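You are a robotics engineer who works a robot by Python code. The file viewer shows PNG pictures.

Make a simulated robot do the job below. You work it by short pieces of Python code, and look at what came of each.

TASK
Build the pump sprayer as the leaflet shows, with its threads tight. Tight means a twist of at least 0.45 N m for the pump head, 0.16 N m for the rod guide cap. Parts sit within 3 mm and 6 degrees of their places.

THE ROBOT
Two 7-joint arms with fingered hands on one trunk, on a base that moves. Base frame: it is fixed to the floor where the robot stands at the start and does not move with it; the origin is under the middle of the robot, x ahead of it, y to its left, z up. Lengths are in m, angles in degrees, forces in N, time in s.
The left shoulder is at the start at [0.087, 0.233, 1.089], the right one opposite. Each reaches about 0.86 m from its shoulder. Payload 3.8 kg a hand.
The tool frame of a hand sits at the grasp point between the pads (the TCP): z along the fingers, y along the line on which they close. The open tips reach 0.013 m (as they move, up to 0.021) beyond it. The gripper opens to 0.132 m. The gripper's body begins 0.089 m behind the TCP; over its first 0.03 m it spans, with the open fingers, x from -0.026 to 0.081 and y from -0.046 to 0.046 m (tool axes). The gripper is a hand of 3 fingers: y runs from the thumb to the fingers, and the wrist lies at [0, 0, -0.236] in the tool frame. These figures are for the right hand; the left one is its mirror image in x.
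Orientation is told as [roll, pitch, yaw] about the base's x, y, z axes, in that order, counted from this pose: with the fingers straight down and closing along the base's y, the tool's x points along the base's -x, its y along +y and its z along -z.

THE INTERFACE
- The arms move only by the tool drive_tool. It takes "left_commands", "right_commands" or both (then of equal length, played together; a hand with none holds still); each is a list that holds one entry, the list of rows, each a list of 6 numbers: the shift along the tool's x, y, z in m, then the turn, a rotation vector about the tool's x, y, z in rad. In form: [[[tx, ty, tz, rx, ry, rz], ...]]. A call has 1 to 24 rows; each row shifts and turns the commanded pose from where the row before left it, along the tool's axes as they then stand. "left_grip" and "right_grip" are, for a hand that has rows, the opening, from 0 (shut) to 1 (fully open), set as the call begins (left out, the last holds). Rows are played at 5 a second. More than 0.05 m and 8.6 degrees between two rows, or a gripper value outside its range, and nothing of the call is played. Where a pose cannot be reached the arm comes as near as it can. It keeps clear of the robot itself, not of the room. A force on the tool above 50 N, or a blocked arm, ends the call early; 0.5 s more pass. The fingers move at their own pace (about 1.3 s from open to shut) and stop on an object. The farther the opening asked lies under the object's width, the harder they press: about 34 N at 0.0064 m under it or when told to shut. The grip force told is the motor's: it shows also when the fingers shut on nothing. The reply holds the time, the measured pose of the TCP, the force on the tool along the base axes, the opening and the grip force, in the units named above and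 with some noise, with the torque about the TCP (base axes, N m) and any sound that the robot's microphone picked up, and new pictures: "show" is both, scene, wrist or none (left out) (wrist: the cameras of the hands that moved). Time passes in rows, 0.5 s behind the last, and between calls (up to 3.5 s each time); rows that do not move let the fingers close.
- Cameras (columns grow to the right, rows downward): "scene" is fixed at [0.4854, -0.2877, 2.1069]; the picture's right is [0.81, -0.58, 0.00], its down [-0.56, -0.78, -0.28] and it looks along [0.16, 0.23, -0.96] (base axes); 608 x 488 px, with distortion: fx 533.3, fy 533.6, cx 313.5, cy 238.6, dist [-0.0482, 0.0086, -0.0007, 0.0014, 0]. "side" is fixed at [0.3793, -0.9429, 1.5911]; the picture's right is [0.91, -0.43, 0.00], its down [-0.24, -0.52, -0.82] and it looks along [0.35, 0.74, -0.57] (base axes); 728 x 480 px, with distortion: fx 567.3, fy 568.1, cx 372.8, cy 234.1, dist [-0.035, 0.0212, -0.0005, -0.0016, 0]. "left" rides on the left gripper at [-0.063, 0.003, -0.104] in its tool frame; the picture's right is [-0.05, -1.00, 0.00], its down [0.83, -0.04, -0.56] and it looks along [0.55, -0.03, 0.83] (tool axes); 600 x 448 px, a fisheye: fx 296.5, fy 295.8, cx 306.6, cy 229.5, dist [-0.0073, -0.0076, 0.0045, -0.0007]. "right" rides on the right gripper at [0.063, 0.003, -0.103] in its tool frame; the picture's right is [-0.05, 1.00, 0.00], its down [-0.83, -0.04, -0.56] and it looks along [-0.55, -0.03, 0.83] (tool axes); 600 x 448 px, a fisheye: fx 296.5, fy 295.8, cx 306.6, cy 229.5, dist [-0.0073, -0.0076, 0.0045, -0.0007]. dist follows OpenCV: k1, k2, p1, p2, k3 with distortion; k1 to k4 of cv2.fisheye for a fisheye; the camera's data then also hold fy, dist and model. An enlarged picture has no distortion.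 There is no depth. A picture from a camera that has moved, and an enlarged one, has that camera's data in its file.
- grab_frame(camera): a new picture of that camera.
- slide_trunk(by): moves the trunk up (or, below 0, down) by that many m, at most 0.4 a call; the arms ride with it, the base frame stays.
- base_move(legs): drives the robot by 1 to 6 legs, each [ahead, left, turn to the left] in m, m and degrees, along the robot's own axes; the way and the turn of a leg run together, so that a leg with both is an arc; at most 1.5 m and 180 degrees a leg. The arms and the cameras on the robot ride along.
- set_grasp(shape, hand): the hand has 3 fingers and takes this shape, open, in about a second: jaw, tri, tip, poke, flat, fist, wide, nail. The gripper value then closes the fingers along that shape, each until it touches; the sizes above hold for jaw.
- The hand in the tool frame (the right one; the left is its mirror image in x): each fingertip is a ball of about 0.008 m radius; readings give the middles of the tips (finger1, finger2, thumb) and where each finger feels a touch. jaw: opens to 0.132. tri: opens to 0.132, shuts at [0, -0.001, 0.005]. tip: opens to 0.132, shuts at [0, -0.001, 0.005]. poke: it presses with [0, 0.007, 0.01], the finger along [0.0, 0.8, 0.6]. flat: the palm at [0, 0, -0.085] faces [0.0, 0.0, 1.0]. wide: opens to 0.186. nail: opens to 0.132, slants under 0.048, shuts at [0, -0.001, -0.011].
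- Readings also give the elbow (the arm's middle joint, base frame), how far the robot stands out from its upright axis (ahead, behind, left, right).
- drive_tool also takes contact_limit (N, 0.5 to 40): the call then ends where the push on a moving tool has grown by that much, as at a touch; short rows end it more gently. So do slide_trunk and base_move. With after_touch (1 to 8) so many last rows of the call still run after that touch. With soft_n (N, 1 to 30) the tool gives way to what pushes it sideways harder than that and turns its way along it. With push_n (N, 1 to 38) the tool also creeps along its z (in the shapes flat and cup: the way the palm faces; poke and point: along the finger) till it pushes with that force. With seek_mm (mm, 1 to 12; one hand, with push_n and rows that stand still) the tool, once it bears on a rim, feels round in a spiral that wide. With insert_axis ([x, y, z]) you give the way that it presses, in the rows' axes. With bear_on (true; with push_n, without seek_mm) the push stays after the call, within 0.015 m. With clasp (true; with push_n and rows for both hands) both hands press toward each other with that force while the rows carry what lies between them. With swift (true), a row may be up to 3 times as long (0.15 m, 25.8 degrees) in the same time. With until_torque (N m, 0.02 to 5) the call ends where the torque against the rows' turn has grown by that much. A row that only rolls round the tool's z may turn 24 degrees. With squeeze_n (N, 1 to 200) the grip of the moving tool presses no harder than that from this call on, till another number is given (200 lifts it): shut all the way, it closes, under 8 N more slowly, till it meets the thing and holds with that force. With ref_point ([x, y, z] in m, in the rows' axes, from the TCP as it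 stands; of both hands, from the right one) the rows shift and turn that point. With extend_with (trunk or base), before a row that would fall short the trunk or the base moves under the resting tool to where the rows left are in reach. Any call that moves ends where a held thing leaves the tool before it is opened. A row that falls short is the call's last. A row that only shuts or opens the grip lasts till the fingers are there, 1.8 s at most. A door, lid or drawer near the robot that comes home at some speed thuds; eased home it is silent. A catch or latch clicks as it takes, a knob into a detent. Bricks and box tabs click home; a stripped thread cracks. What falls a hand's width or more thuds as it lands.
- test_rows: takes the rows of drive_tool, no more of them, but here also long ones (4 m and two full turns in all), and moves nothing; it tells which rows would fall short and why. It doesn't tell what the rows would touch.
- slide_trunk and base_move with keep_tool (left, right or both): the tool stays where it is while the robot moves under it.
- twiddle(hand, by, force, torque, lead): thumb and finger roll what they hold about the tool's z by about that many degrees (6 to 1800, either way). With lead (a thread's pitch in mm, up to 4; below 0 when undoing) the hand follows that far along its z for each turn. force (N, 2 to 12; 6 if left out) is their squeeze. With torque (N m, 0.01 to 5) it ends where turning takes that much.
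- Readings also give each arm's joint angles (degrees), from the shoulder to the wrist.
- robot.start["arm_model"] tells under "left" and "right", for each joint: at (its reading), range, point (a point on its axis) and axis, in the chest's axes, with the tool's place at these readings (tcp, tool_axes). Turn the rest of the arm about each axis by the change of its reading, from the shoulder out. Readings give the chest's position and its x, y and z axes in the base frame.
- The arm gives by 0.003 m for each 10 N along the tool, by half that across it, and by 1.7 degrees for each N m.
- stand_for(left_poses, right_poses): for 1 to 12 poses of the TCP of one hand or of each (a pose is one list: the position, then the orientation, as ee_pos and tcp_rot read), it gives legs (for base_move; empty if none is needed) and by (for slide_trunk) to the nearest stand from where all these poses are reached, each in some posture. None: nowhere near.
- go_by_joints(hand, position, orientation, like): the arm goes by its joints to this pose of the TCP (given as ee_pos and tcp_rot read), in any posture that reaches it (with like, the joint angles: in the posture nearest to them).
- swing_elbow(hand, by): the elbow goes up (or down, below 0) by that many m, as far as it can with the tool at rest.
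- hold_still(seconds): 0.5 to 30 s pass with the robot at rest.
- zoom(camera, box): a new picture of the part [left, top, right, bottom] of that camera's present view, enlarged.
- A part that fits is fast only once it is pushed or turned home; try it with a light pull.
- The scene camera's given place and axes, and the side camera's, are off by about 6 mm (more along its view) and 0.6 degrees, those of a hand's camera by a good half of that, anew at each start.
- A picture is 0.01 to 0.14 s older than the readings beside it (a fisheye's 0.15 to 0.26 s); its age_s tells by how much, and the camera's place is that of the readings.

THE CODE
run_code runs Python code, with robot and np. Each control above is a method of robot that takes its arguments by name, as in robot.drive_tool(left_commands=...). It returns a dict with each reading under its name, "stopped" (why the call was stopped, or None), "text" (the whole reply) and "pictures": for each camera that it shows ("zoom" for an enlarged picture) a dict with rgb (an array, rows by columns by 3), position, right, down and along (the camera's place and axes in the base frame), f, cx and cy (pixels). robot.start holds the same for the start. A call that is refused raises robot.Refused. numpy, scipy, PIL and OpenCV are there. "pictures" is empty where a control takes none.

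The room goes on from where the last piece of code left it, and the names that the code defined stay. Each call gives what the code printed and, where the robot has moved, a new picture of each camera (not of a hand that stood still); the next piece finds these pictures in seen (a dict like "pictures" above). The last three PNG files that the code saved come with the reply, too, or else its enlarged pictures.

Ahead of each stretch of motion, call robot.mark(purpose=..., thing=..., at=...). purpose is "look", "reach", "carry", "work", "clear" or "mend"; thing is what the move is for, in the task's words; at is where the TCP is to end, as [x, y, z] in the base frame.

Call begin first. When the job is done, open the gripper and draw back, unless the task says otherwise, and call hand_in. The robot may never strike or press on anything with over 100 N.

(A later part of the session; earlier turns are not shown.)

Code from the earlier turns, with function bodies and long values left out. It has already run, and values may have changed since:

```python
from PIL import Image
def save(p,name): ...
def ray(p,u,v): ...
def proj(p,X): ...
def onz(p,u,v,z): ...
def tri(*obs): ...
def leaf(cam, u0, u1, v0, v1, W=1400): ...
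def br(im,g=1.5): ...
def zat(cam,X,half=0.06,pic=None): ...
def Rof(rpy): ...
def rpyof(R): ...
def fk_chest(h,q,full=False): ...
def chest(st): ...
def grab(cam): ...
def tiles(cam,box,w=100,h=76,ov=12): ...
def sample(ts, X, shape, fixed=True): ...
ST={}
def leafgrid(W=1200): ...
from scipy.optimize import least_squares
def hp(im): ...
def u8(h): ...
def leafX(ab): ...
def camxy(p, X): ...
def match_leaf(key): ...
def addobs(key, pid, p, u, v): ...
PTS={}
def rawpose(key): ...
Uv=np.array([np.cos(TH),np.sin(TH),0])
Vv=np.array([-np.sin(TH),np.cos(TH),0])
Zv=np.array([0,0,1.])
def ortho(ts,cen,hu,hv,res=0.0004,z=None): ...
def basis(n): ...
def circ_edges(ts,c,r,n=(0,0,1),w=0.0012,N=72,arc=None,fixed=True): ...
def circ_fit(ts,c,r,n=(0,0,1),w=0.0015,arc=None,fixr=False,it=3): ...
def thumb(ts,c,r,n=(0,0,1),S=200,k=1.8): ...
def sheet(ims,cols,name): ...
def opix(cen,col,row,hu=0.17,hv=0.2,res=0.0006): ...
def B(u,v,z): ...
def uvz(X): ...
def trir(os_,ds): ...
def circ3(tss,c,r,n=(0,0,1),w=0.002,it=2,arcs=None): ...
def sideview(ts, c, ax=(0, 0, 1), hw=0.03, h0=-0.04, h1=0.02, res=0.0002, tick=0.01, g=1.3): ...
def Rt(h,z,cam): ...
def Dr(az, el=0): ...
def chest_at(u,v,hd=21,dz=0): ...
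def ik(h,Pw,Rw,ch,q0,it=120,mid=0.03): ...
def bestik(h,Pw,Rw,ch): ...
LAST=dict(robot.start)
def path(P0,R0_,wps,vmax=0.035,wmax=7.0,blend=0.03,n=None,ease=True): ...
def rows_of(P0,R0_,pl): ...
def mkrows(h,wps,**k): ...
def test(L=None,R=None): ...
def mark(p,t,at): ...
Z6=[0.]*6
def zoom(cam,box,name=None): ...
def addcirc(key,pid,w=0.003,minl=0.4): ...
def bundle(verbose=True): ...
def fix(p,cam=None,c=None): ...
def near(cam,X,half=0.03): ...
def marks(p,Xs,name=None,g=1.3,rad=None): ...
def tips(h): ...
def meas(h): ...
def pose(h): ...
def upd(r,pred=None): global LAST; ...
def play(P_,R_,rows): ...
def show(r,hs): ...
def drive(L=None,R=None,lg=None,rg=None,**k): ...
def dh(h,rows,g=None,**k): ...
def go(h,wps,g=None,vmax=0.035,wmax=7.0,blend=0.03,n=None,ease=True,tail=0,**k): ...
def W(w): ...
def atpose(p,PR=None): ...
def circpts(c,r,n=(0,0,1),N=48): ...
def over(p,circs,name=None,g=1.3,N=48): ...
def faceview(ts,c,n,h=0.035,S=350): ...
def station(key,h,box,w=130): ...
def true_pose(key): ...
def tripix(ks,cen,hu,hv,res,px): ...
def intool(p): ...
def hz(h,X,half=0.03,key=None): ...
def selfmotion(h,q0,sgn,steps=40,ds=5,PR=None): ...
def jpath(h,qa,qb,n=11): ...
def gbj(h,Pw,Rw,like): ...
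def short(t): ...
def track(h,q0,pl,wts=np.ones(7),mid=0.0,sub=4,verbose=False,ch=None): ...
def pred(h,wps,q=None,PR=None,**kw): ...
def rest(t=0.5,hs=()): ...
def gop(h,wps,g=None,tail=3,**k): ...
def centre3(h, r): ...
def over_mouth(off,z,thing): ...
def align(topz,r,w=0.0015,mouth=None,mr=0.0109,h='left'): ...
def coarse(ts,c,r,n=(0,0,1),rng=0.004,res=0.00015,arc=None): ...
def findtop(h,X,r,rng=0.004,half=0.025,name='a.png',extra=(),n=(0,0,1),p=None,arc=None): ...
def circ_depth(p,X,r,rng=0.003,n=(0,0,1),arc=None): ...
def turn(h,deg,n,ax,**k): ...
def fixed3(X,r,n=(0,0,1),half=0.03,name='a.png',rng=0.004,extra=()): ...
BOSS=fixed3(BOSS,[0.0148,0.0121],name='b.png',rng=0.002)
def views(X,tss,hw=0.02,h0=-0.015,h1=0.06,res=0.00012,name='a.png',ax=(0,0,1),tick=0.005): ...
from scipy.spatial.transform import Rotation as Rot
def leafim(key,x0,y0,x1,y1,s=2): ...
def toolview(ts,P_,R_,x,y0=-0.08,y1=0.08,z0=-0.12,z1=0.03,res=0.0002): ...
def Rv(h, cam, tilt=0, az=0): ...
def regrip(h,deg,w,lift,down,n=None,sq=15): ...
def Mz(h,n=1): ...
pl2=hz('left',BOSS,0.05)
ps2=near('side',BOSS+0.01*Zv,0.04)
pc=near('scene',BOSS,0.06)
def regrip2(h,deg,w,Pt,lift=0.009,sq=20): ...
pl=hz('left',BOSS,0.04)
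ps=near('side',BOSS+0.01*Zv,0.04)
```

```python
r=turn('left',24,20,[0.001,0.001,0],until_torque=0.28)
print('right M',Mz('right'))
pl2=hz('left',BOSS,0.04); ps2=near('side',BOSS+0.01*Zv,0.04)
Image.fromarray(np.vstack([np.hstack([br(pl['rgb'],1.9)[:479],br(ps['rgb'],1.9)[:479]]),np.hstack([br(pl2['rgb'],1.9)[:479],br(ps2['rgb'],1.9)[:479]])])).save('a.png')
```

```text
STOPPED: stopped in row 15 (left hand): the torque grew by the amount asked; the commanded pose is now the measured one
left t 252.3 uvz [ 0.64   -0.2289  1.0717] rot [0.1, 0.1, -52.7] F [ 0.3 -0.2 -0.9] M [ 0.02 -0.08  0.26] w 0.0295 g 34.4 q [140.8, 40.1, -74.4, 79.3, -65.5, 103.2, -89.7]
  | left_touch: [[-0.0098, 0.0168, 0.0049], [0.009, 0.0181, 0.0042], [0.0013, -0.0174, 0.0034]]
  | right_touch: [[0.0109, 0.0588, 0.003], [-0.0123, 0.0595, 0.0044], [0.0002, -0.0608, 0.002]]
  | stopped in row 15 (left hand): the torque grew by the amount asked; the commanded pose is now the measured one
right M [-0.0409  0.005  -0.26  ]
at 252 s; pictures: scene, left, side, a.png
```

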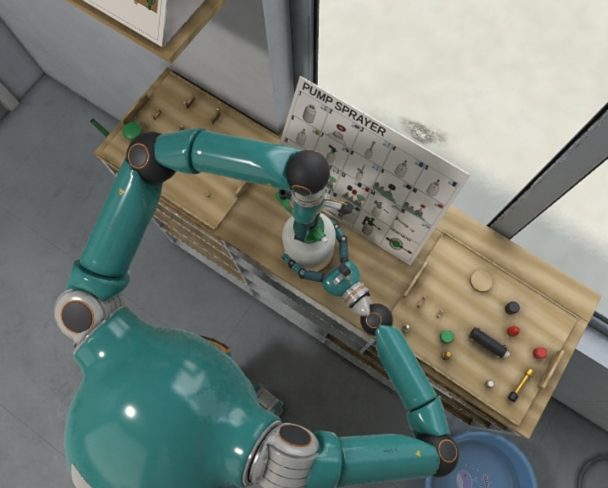

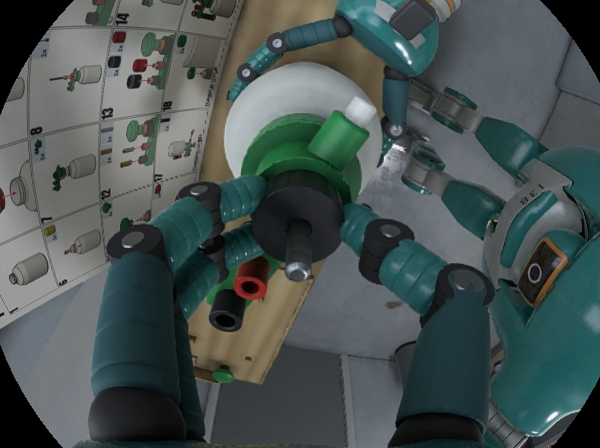

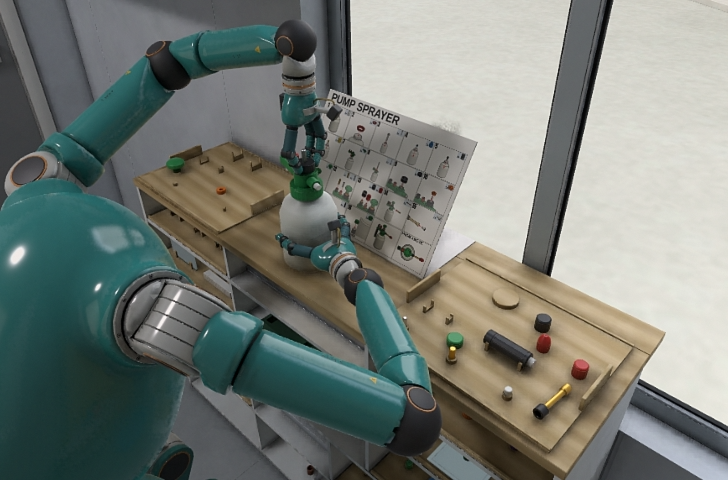

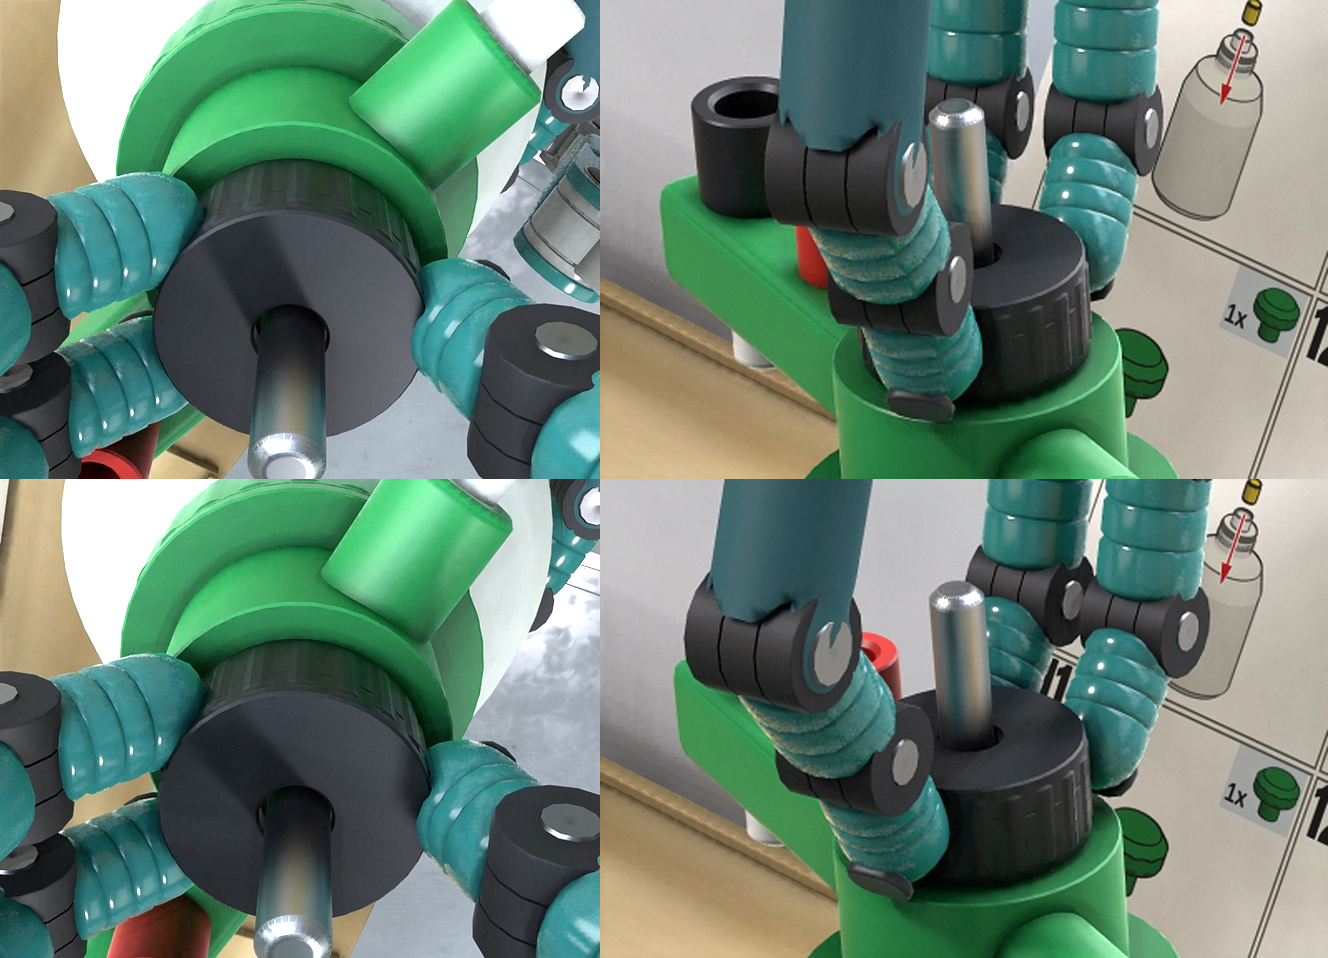

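```python
OR=PTS['porangeT']
c,r_,e,rs,inl=circ3([ST[k] for k in('scene0','side0')],OR,0.0117,w=0.001); print(uvz(c),r_,e,rs,inl); OR=c
views(OR,[ST['side0'],ST['scene0']],hw=0.02,h0=-0.025,h1=0.015,res=0.0001,name='b.png')
P_,R_=pose('left')
mark('clear','rod guide cap',P_+0.045*Zv)
dh('left',[Z6],W(0.042))
Rg=Rv('left',-80)
Pg=np.r_[OR[:2],0.846+0.0145+0.0015]-0.002*Rg[:,1]
mark('reach','orange ring',Pg)
wp=[(P_+0.05*Zv,R_,0.025),(B(0.63,-0.12,1.115),R_),(B(0.63,-0.02,1.03),Rg),(B(0.655,0.12,0.93),Rg),(Pg+0.03*Zv,Rg)]
pred('left',wp)
r=gop('left',wp,W(0.036))
c=findtop('left',OR,0.0117,half=0.025)
```

```text
[0.6577 0.1427 0.8552] 0.011987426274512304 [0.11, 0.11] [11.93 12.05] [np.float64(0.68), np.float64(0.54)]
side right is [ 0.87 -0.49  0.  ] centre col 200.0
scene right is [ 0.88 -0.47  0.  ] centre col 600.0
left t 253.4 uvz [ 0.6401 -0.2289  1.0719] rot [0.0, 0.2, -53.1] F [-0.4 -0.3 -0.8] M [-0.01  0.    0.  ] w 0.0421 g 0.1 q [140.8, 40.1, -74.3, 79.2, -65.5, 103.2, -90.3]
  | left_mean force: [0.12, -0.03, 0.01]
  | right_mean force: [-0.13, 0.48, 0.08]
  | right_touch: [[0.0109, 0.059, 0.0032], [-0.0124, 0.0596, 0.0036], [-0.0006, -0.0614, 0.0015]]
    [142.  40. -74.  77. -65. 104. -91.] 0.0 [0.53 0.04 1.23]
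    [144.  46. -73.  79. -63. 109. -93.] 0.0 [0.52 0.07 1.25]
    [139.  62. -72.  93. -63. 107. -98.] 0.0 [0.5  0.16 1.23]
    [ 129.   75.  -72.  104.  -67.  102. -108.] 0.0 [0.47 0.22 1.19]
    [ 120.   85.  -74.  106.  -73.   97. -120.] 0.0 [0.43 0.27 1.16]
    [ 110.   91.  -76.  104.  -77.   89. -132.] 0.0 [0.4  0.29 1.14]
    [ 108.   92.  -76.  104.  -78.   87. -133.] 0.0 [0.4  0.3  1.14]
left t 257.5 uvz [0.6568 0.1423 0.8918] rot [0.1, 0.1, -59.3] F [0.3 1.2 0.2] M [0.04 0.02 0.01] w 0.0358 g 0.0 q [109.6, 91.5, -80.7, 103.3, -78.4, 84.7, -134.0]
  | left_mean force: [0.22, 0.23, -0.07]
  | right_mean force: [0.03, -0.46, -0.14]
  | right_touch: [[0.0108, 0.0592, 0.0034], [-0.0118, 0.0585, 0.0032], [0.0004, -0.0604, 0.0025]]
fit [0.6569 0.143  0.8552] r 11.97 inl 0.65 shift [-0.9  0.3  0. ] tool [0.0006 0.0001 0.0366]
at 258 s; pictures: scene, left, side, b.png, a.png
```

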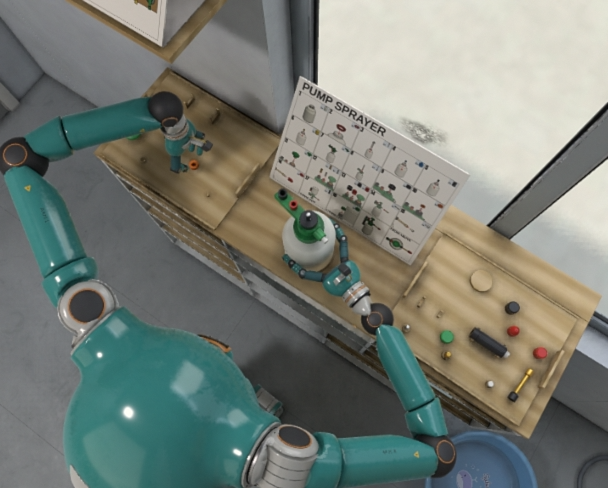

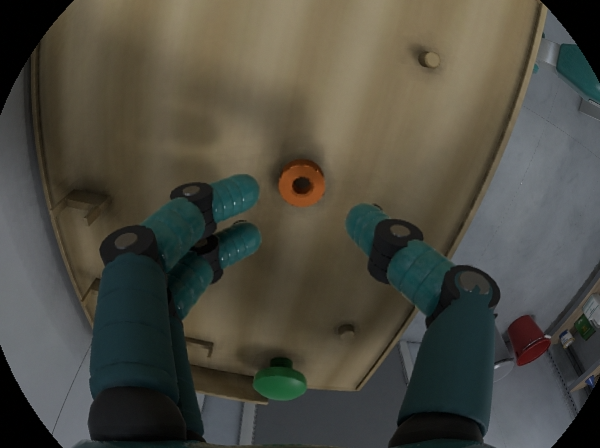

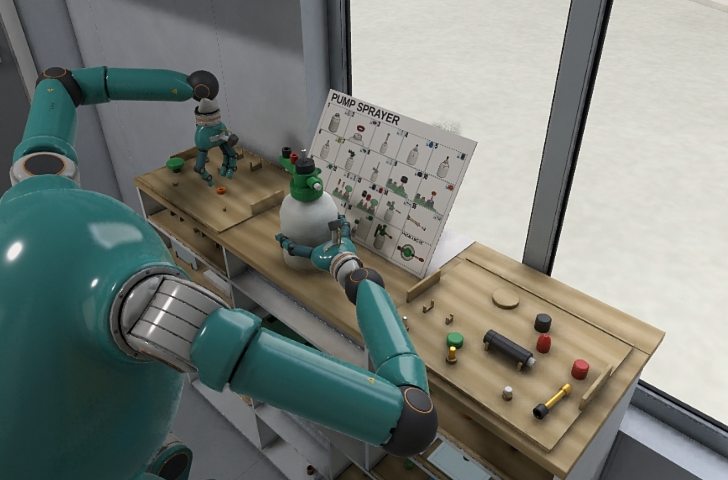

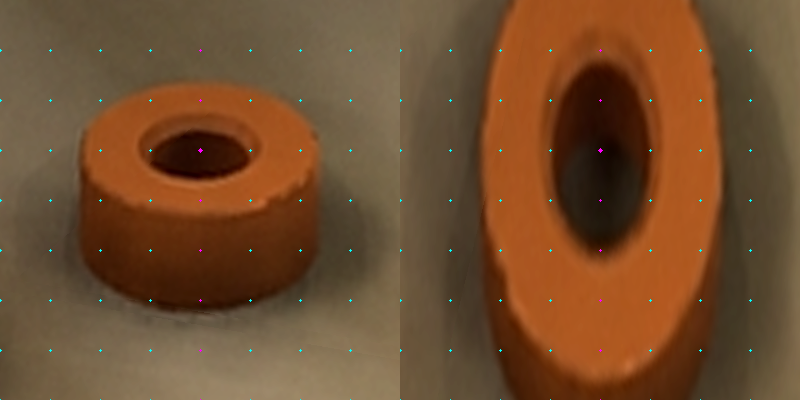

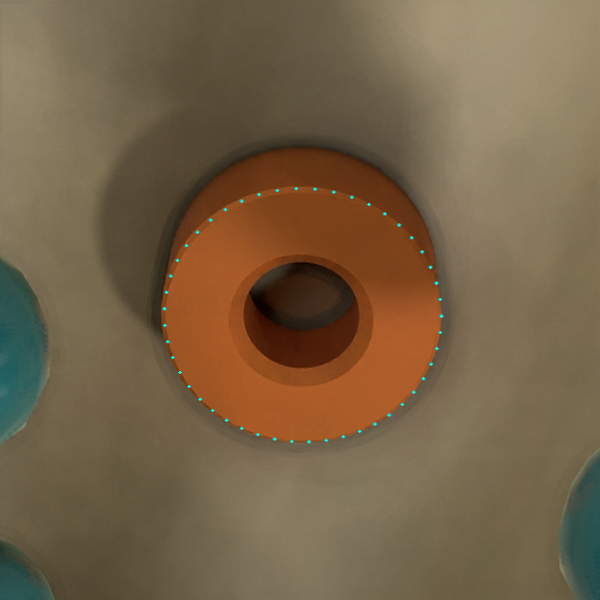

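```python
P_,R_=pose('left')
Pg=P_+R_@np.array([0.0002,0.0001-0.002,0.0303])
r=go('left',[(Pg-0.008*R_[:,2],R_,0.008),(Pg,R_,0.004)],W(0.027),blend=0.002,contact_limit=3)
r=dh('left',[Z6]*3,0,squeeze_n=8)
print(LAST['left_fingertips'],centre3('left',0.012))
P_,R_=pose('left')
p=hz('left',P_,0.03)
c,inl=circ_depth(p,P_+R_@np.array([0,0.002,0.0064]),0.006,rng=0.003); print(R_.T@(c-P_),inl)
c2=findtop('left',P_+R_@np.array([0,0.002,0.0064]),0.006,p=p,extra=[(0,0.012)])
```

```text
left t 259.4 uvz [0.6547 0.1413 0.8615] rot [0.1, 0.1, -59.3] F [-0.3 -0.1 -0.2] M [-0.04  0.   -0.01] w 0.0274 g 0.2 q [106.2, 91.0, -81.6, 104.4, -80.5, 80.7, -133.3]
  | right_touch: [[0.0112, 0.0594, 0.0032], [-0.0124, 0.059, 0.0036], [0.0003, -0.0607, 0.001]]
left t 260.9 uvz [0.6546 0.141  0.8619] rot [0.1, 0.1, -59.3] F [-0.2  0.2  0.6] M [-0.05 -0.   -0.01] w 0.0151 g 7.7 q [106.2, 91.1, -81.5, 104.4, -80.4, 80.7, -133.3]
  | left_mean force: [0.01, 0.28, 0.07]
  | left_touch: [[-0.0073, 0.0125, 0.0066], [0.0073, 0.0107, 0.0058], [-0.0016, -0.0098, 0.0061]]
  | right_mean force: [0.01, -0.32, -0.01]
  | right_touch: [[0.0105, 0.0592, 0.003], [-0.0129, 0.059, 0.0044], [-0.0007, -0.0605, 0.0015]]
[[-0.0124, 0.0153, 0.0051], [0.0116, 0.0149, 0.0048], [0.0011, -0.0156, 0.004]] [-0.0006  0.0022  0.0176]
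[0.0004 0.002  0.0056] 0.736111111111111
fit [0.6564 0.1423 0.8555] r 6.04 inl 0.75 shift [-0.1  0.9  0. ] tool [0.0009 0.002  0.0064]
at 261 s; pictures: scene, left, side, a.png
```

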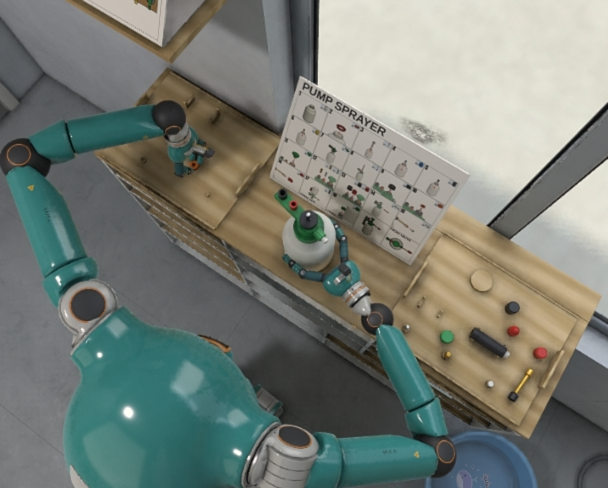

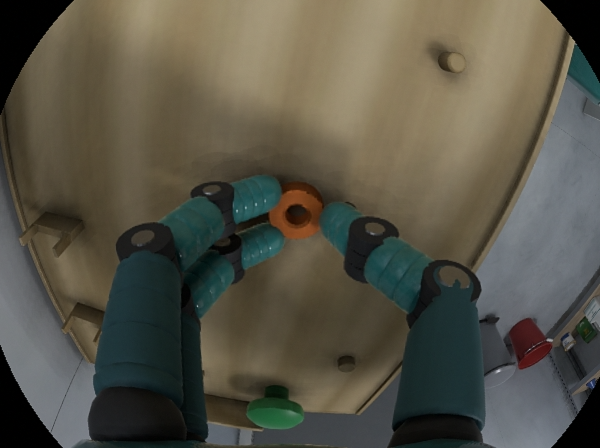

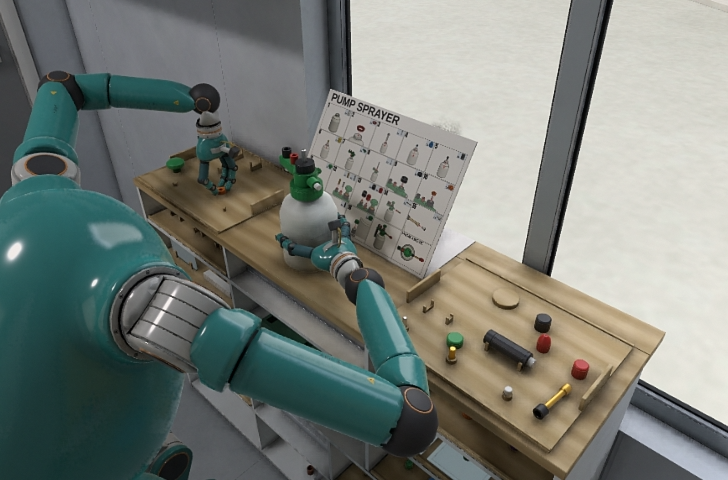

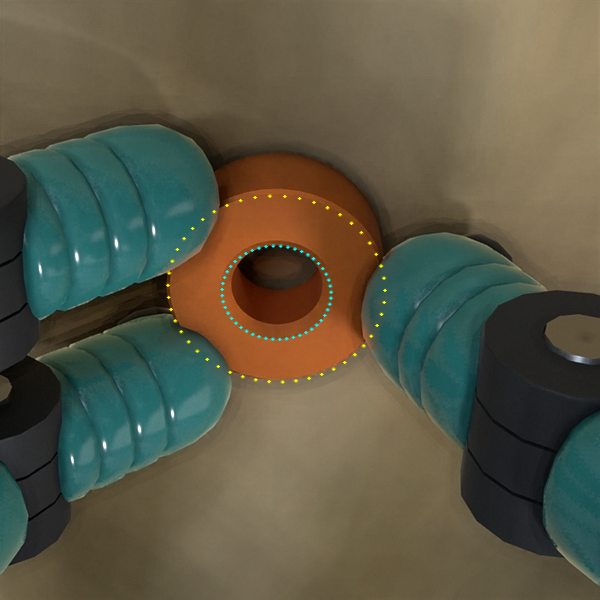

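```python
RT=fixed3(B(0.6402,-0.229,1.1006),[0.0031],half=0.015,rng=0.002,name=None)
CT=fixed3(B(0.6405,-0.229,1.0735),[0.0187],half=0.04,rng=0.003,name='b.png')
ST['side1']=tiles('side',[270,135,340,205],w=60,h=40); 
AX=np.array([0.0005,0.002,0.016])
P_,R_=pose('left')
Rb=Rv('left',-100)
Pt=RT+0.006*Zv-Rb@AX
wp=[(P_+0.025*Zv,R_,0.015),(B(0.65,0.10,0.94),R_),(B(0.63,-0.02,1.045),Rb),(B(0.63,-0.12,1.122),Rb),(Pt,Rb)]
pred('left',wp)
mark('carry','orange ring',B(0.6405,-0.231,1.0895))
r=gop('left',wp)
ps=near('side',RT,0.04); pl=hz('left',RT,0.04)
views(RT,[[ps],[pl]],hw=0.03,h0=-0.05,h1=0.035,res=0.00012)
```

```text
fixed [ 0.6406 -0.2287  1.1003] [0.14, 0.14] [(np.float64(3.04), np.float64(0.4)), (np.float64(3.18), np.float64(0.86))]
fixed [ 0.6413 -0.2289  1.0734] [0.02, 0.02] [(np.float64(18.61), np.float64(0.71)), (np.float64(18.73), np.float64(0.81))]
    [ 106.   91.  -81.  104.  -80.   82. -133.] 0.0 [0.4  0.3  1.14]
    [ 113.   89.  -75.  106.  -76.   91. -128.] 0.0 [0.41 0.28 1.16]
    [ 121.   80.  -71.  106.  -71.  100. -127.] 0.0 [0.45 0.25 1.18]
    [ 131.   68.  -68.   99.  -66.  107. -124.] 0.0 [0.49 0.19 1.21]
    [ 139.   53.  -69.   86.  -64.  110. -120.] 0.0 [0.52 0.11 1.24]
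    [ 143.   38.  -72.   73.  -65.  108. -118.] 0.0 [0.53 0.03 1.25]
    [ 143.   38.  -72.   73.  -65.  108. -118.] 0.0 [0.53 0.03 1.25]
left t 264.8 uvz [ 0.6388 -0.2285  1.1229] rot [-0.2, 0.0, -78.8] F [1.1 0.6 0.5] M [-0.04 -0.02  0.  ] w 0.0145 g 7.9 q [146.3, 39.3, -77.0, 72.2, -61.1, 106.0, -120.0]
  | left_mean force: [0.1, -0.19, -0.27]
  | left_touch: [[-0.0075, 0.0113, 0.0056], [0.0068, 0.0101, 0.0057], [-0.0018, -0.0099, 0.0078]]
  | right_mean force: [0.29, 0.0, 0.1]
  | right_touch: [[0.0104, 0.0588, 0.0024], [-0.0116, 0.0598, 0.0047], [-0.0003, -0.0606, 0.0022]]
side right is [ 0.78 -0.62  0.  ] centre col 249.99999999999997
left right is [ 0.98 -0.18 -0.  ] centre col 750.0
at 265 s; pictures: scene, left, side, b.png, a.png
```

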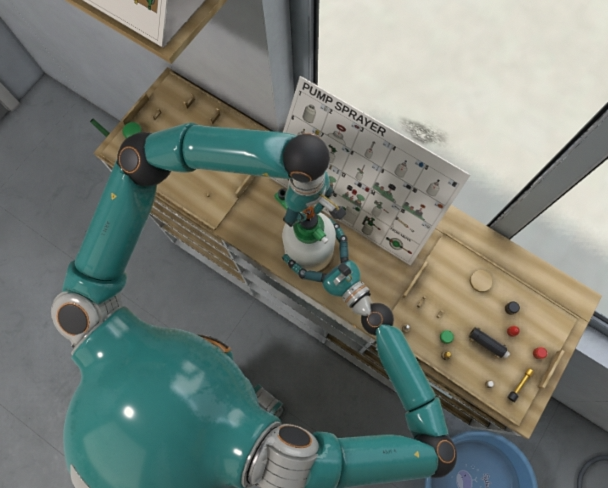

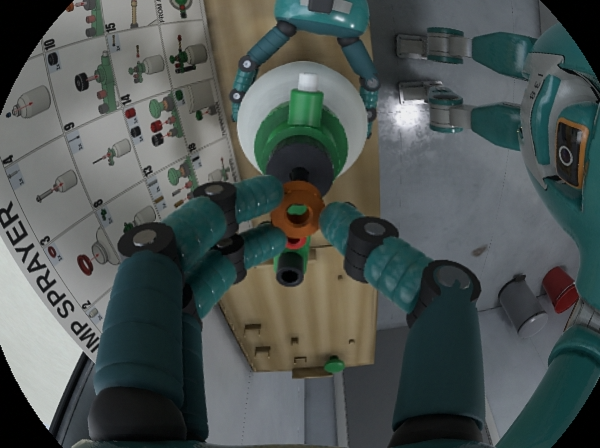

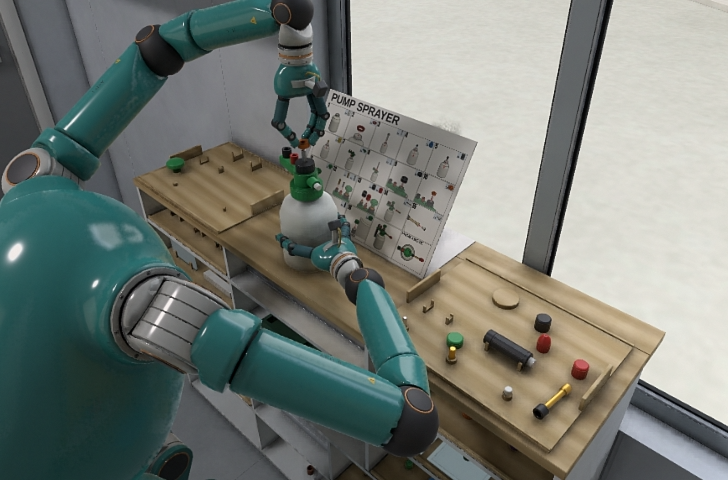

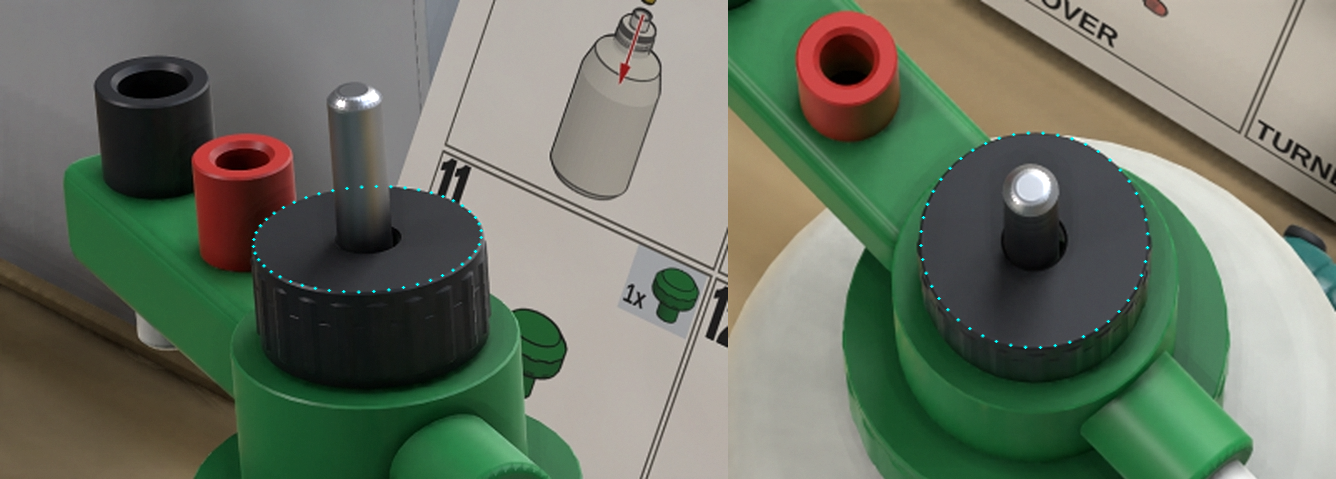

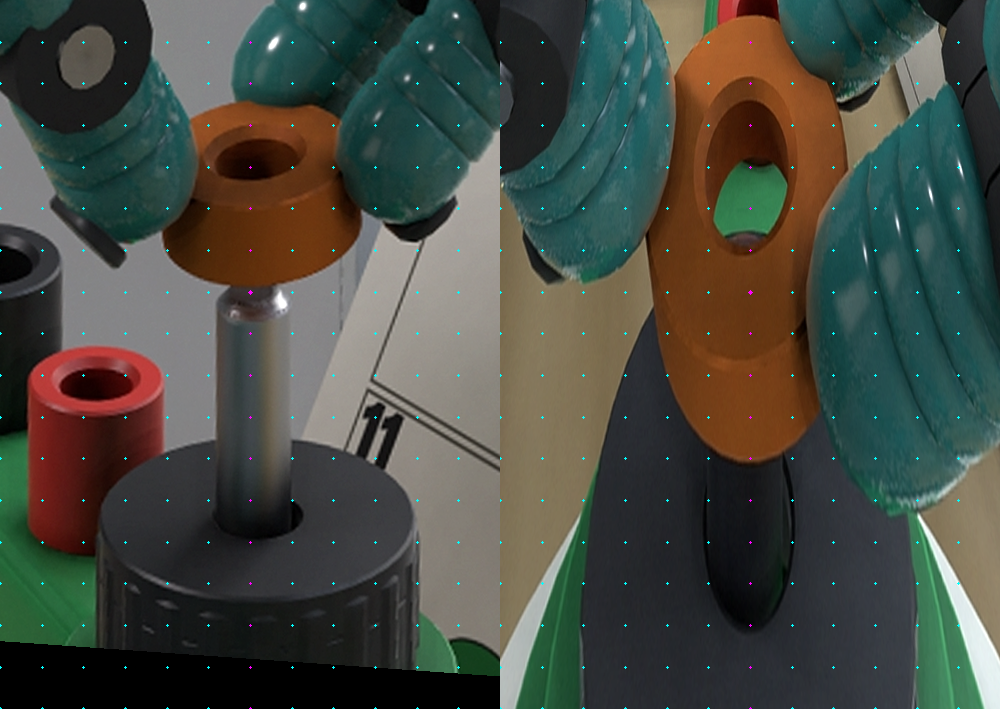

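```python
P_,R_=pose('left')
e=0.92*Uv-0.38*Vv
bot=P_+R_@AX
Q=Rot.from_rotvec(np.radians(3.5)*np.cross(Zv,e)).as_matrix()
R1=Q@R_; P1=bot-0.0012*e+Q@(P_-bot)
P2=P1.copy(); P2[2]=1.0875
r=go('left',[(P1-0.003*Zv,R1,0.003),(P2,R1,0.004)],blend=0.001,contact_limit=3)
rest(0.5,['left'])
ps=near('side',RT-0.01*Zv,0.04); pl=hz('left',RT-0.01*Zv,0.04)
views(RT,[[ps],[pl]],hw=0.03,h0=-0.05,h1=0.015,res=0.00012)
```

```text
STOPPED: stopped in row 4 (left hand): the held thing left the tool; the commanded pose is now the measured one
left t 266.0 uvz [ 0.6392 -0.228   1.1183] rot [-3.4, 0.6, -78.8] F [0.1 0.1 1.5] M [0.02 0.02 0.06] w 0.0075 g 5.0 q [145.5, 37.4, -77.3, 68.6, -59.9, 108.5, -121.5]
  | left_touch: [-, -, [-0.0013, -0.003, 0.008]]
  | right_touch: [[0.011, 0.0595, 0.0033], [-0.0114, 0.059, 0.004], [-0.0003, -0.06, 0.0026]]
  | stopped in row 4 (left hand): the held thing left the tool; the commanded pose is now the measured one
left t 266.6 uvz [ 0.6392 -0.2279  1.1183] rot [-3.4, 0.6, -78.8] F [-0.9  0.   1.4] M [-0.   -0.03 -0.01] w 0.0065 g 4.8 q [145.5, 37.4, -77.3, 68.6, -59.9, 108.5, -121.5]
  | left_mean force: [-0.9, 0.17, 2.3]
  | left_touch: [-, -, [-0.0018, -0.0015, 0.008]]
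  | right_mean force: [0.91, -0.04, 0.16]
  | right_touch: [[0.0108, 0.0582, 0.0032], [-0.0115, 0.0594, 0.0041], [-0.0003, -0.0599, 0.0017]]
side right is [ 0.78 -0.62  0.  ] centre col 249.99999999999997
left right is [ 1.   -0.09 -0.  ] centre col 750.0
at 267 s; pictures: scene, left, side, a.png
```

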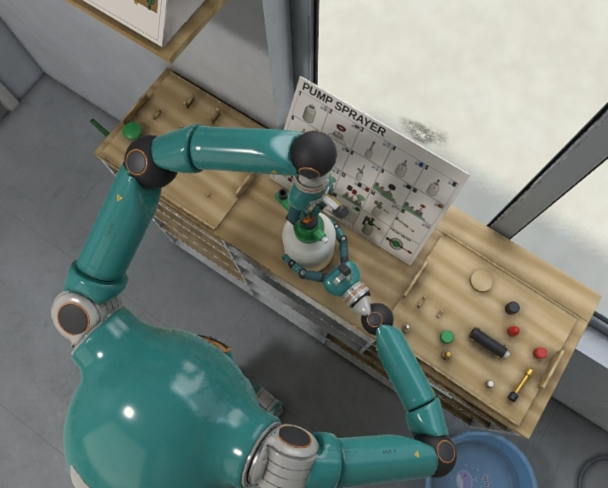

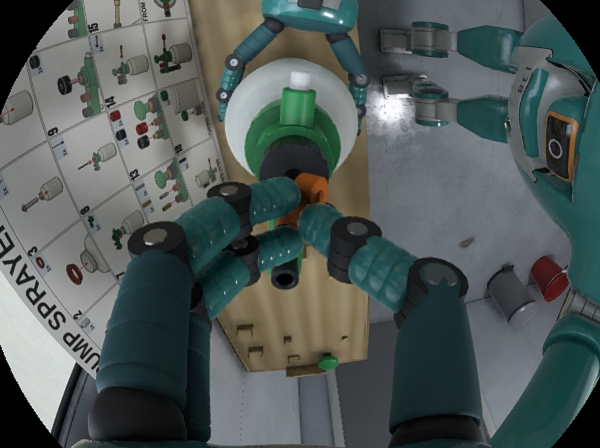

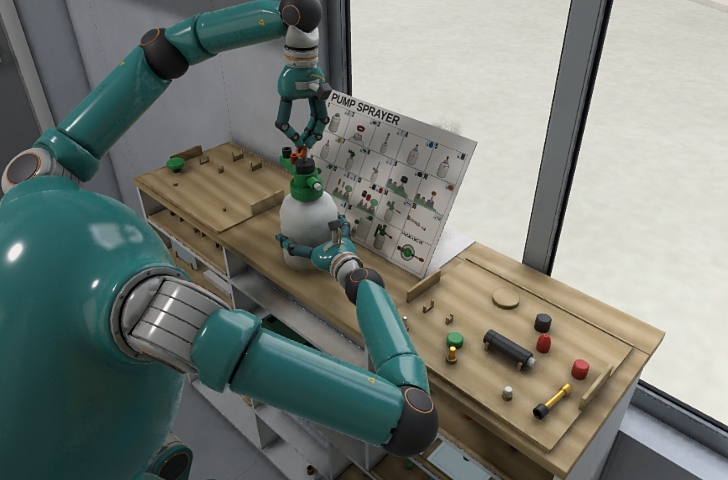

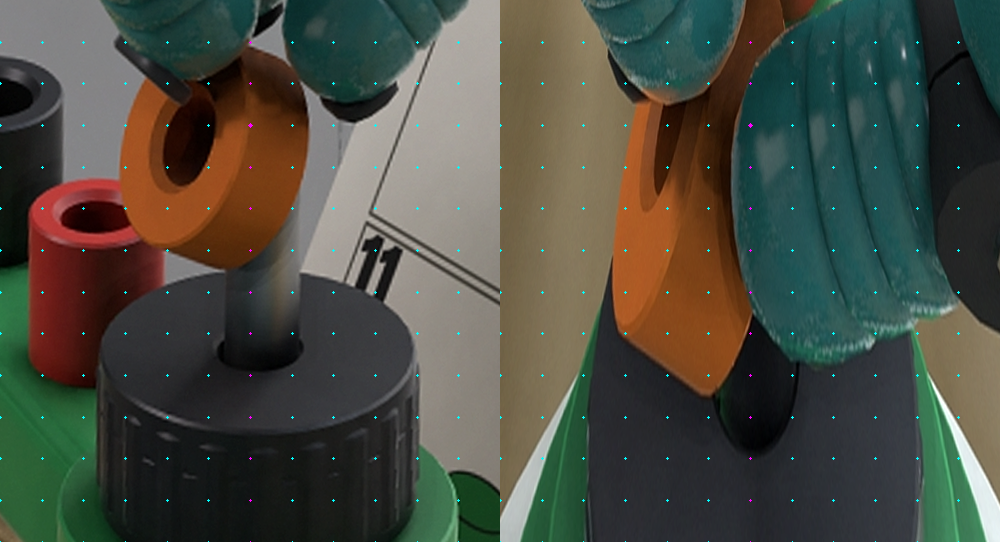

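```python
X=B(0.635,-0.229,1.098)
ps=near('side',X,0.025); pc=near('scene',X,0.025); pl=hz('left',X,0.025)
Image.fromarray(br(ps['rgb'],1.5)).resize((1092,720),Image.BICUBIC).save('a.png')
Image.fromarray(br(pc['rgb'],1.5)).resize((912,732),Image.BICUBIC).save('b.png')
Image.fromarray(br(pl['rgb'],1.5)).resize((900,900),Image.BICUBIC).save('c.png')
print(ps['rgb'].shape,pc['rgb'].shape,pl['rgb'].shape)
P_,R_=pose('left')
for t in LAST['left_fingertips']: print(t,uvz(P_+R_@np.array(t)).round(4))
print(uvz(P_+R_@np.array([-0.0018,-0.0015,0.008])))
pr=grab('right'); print(proj(fix(pr),X))
```

```text
(479, 728, 3) (486, 608, 3) (600, 600, 3)
[-0.0122, 0.0093, 0.0033] [ 0.646  -0.2415  1.1144]
[0.0116, 0.0068, 0.0029] [ 0.6477 -0.2176  1.1152]
[-0.0003, -0.0067, 0.0019] [ 0.6324 -0.2271  1.1168]
[ 0.6369 -0.2293  1.1104]
[ 265.0314 -202.846 ]
at 267 s; pictures: a.png, b.png, c.png
```

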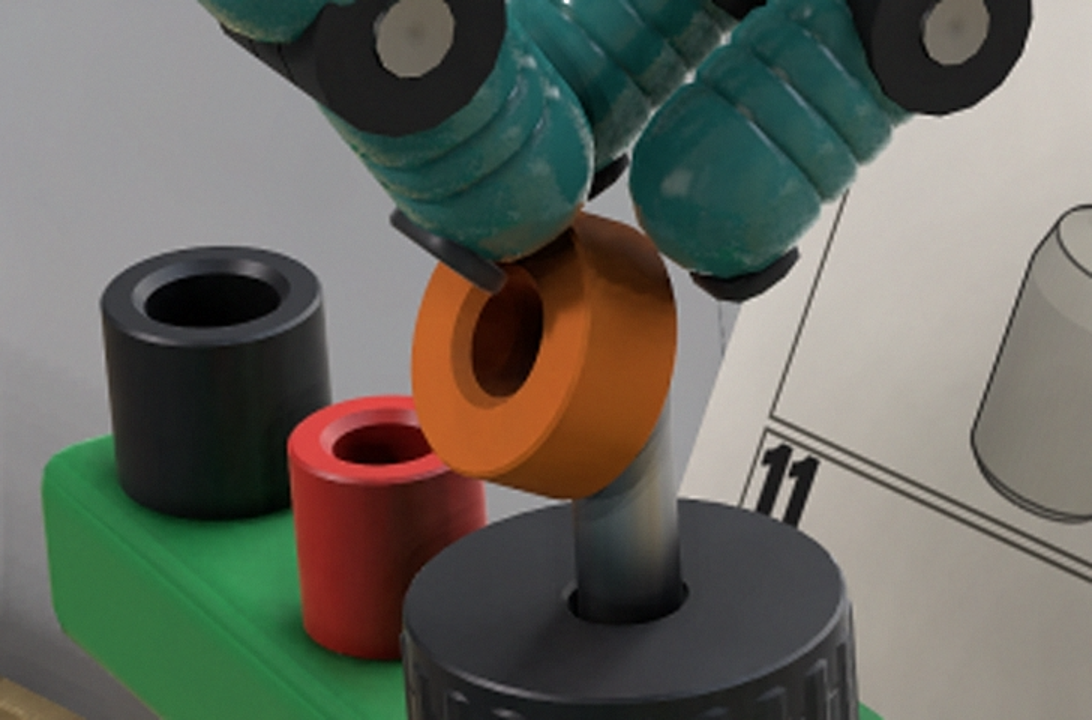

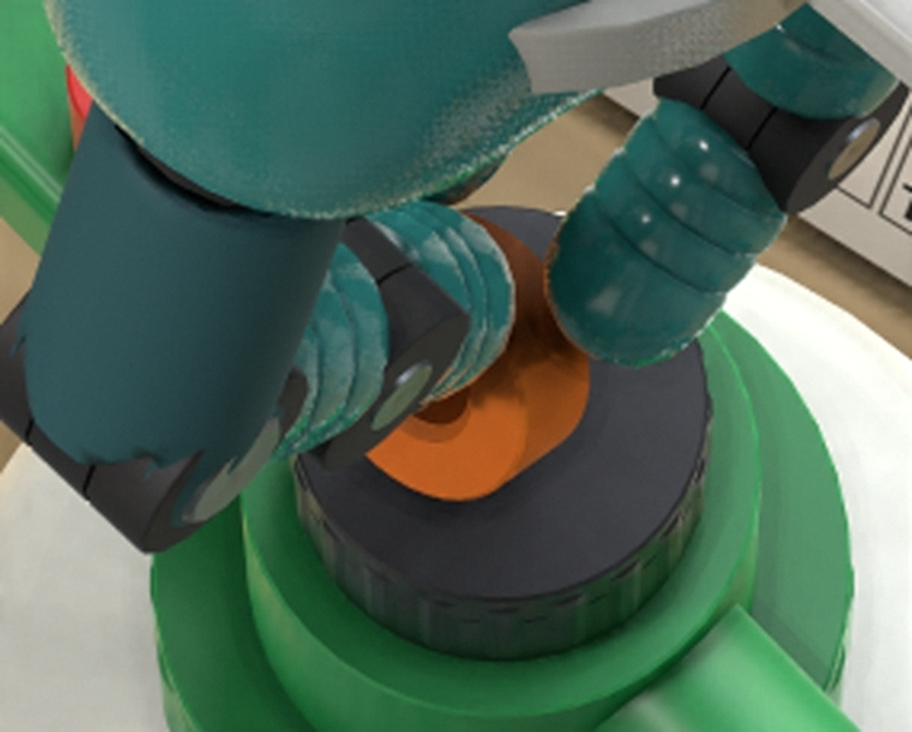

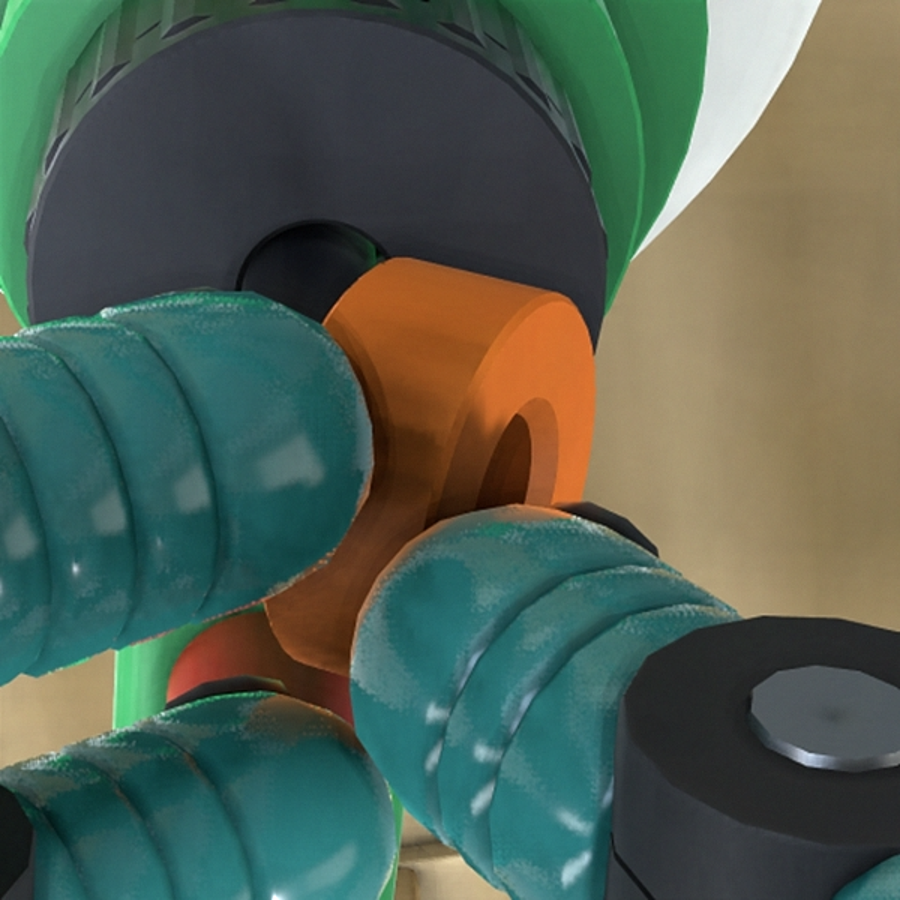

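```python
def fitpose(obs,c0,n0,verbose=True,free_cam=()):
    # obs: list of (pic, r, dz, pts); c = centre of dz=0 circle, n = axis
    e1,e2,n0=basis(n0)
    def un(x):
        n=n0+x[3]*e1+x[4]*e2; return c0+x[:3]*1e-3,n/np.linalg.norm(n)
    F={id(o[0]):fix(o[0]) for o in obs}
    def res(x):
        c,n=un(x); out=[]
        for p,r_,dz,pts in obs:
            f=F[id(p)]; off=x[5:8]*1e-3 if p['cam'] in free_cam else 0
            q=proj(f,circpts(c+dz*n+off,r_,n,N=720)); sc=np.linalg.norm(c-f['position'])/f['f']*1e3
            for a in pts: out.append(np.min(np.linalg.norm(q-a,axis=1))*sc)
        return np.r_[out,x[5:8]*0.3]
    s=least_squares(res,np.zeros(8),loss='soft_l1',f_scale=0.2,diff_step=None,x_scale=[1,1,1,.1,.1,1,1,1])
    c,n=un(s.x)
    if verbose: print('c',uvz(c).round(4),'n',uvz(n).round(3),'rms',np.sqrt(np.mean(s.fun**2)).round(2),'cam off',uvz(s.x[5:8]).round(1))
    return c,n
S=lambda a,k=1.5:(np.array(a,float)+0.5)/k-0.5
obs=[(ps,0.0115,0,S([(412,360),(418,310),(440,262),(420,415),(450,463),(487,474),(540,445),(567,390),(581,320),(582,250)])),
(ps,0.006,0,S([(451,350),(460,305),(462,395),(490,408),(525,390),(548,340),(551,290)])),
(ps,0.012,-0.0095,S([(677,320),(672,270),(668,390),(640,450),(610,485)])),
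(pc,0.0115,0,S([(370,458),(410,487),(455,498),(500,485),(525,440),(527,400)])),
(pc,0.012,-0.0095,S([(590,380),(582,415),(560,442)])),
(pl,0.0115,0,S([(560,300),(590,340),(596,410),(585,490),(505,330),(470,400),(445,480)])),
(pl,0.006,0,S([(537,398),(557,430),(555,490),(505,425),(480,490)])),
(pl,0.012,-0.0095,S([(395,259),(350,290),(325,320),(266,605),(285,645)]))]
cR,nR=fitpose(obs,B(0.632,-0.229,1.102),Dr(180,30),free_cam=('left',))
cc=[(cR,0.0115,nR),(cR,0.006,nR),(cR-0.0095*nR,0.012,nR),(cR-0.01*nR,0.006,nR),(B(0.6422,-0.229,1.1003),0.0031,Zv),(B(0.6422,-0.229,1.0988),0.0045,Zv)]
Image.fromarray(np.hstack([over(ps,cc)[:479],over(pc,cc)[:479]])).save('a.png'); over(pl,cc,'b.png')
print('bottom face centre',uvz(cR-0.01*nR).round(4))
```

```text
c [ 0.6311 -0.2279  1.1011] n [-0.861  0.11   0.496] rms 0.23 cam off [-0.5  0.7  0.4]
bottom face centre [ 0.6397 -0.229   1.0962]
at 267 s; pictures: a.png, b.png
```

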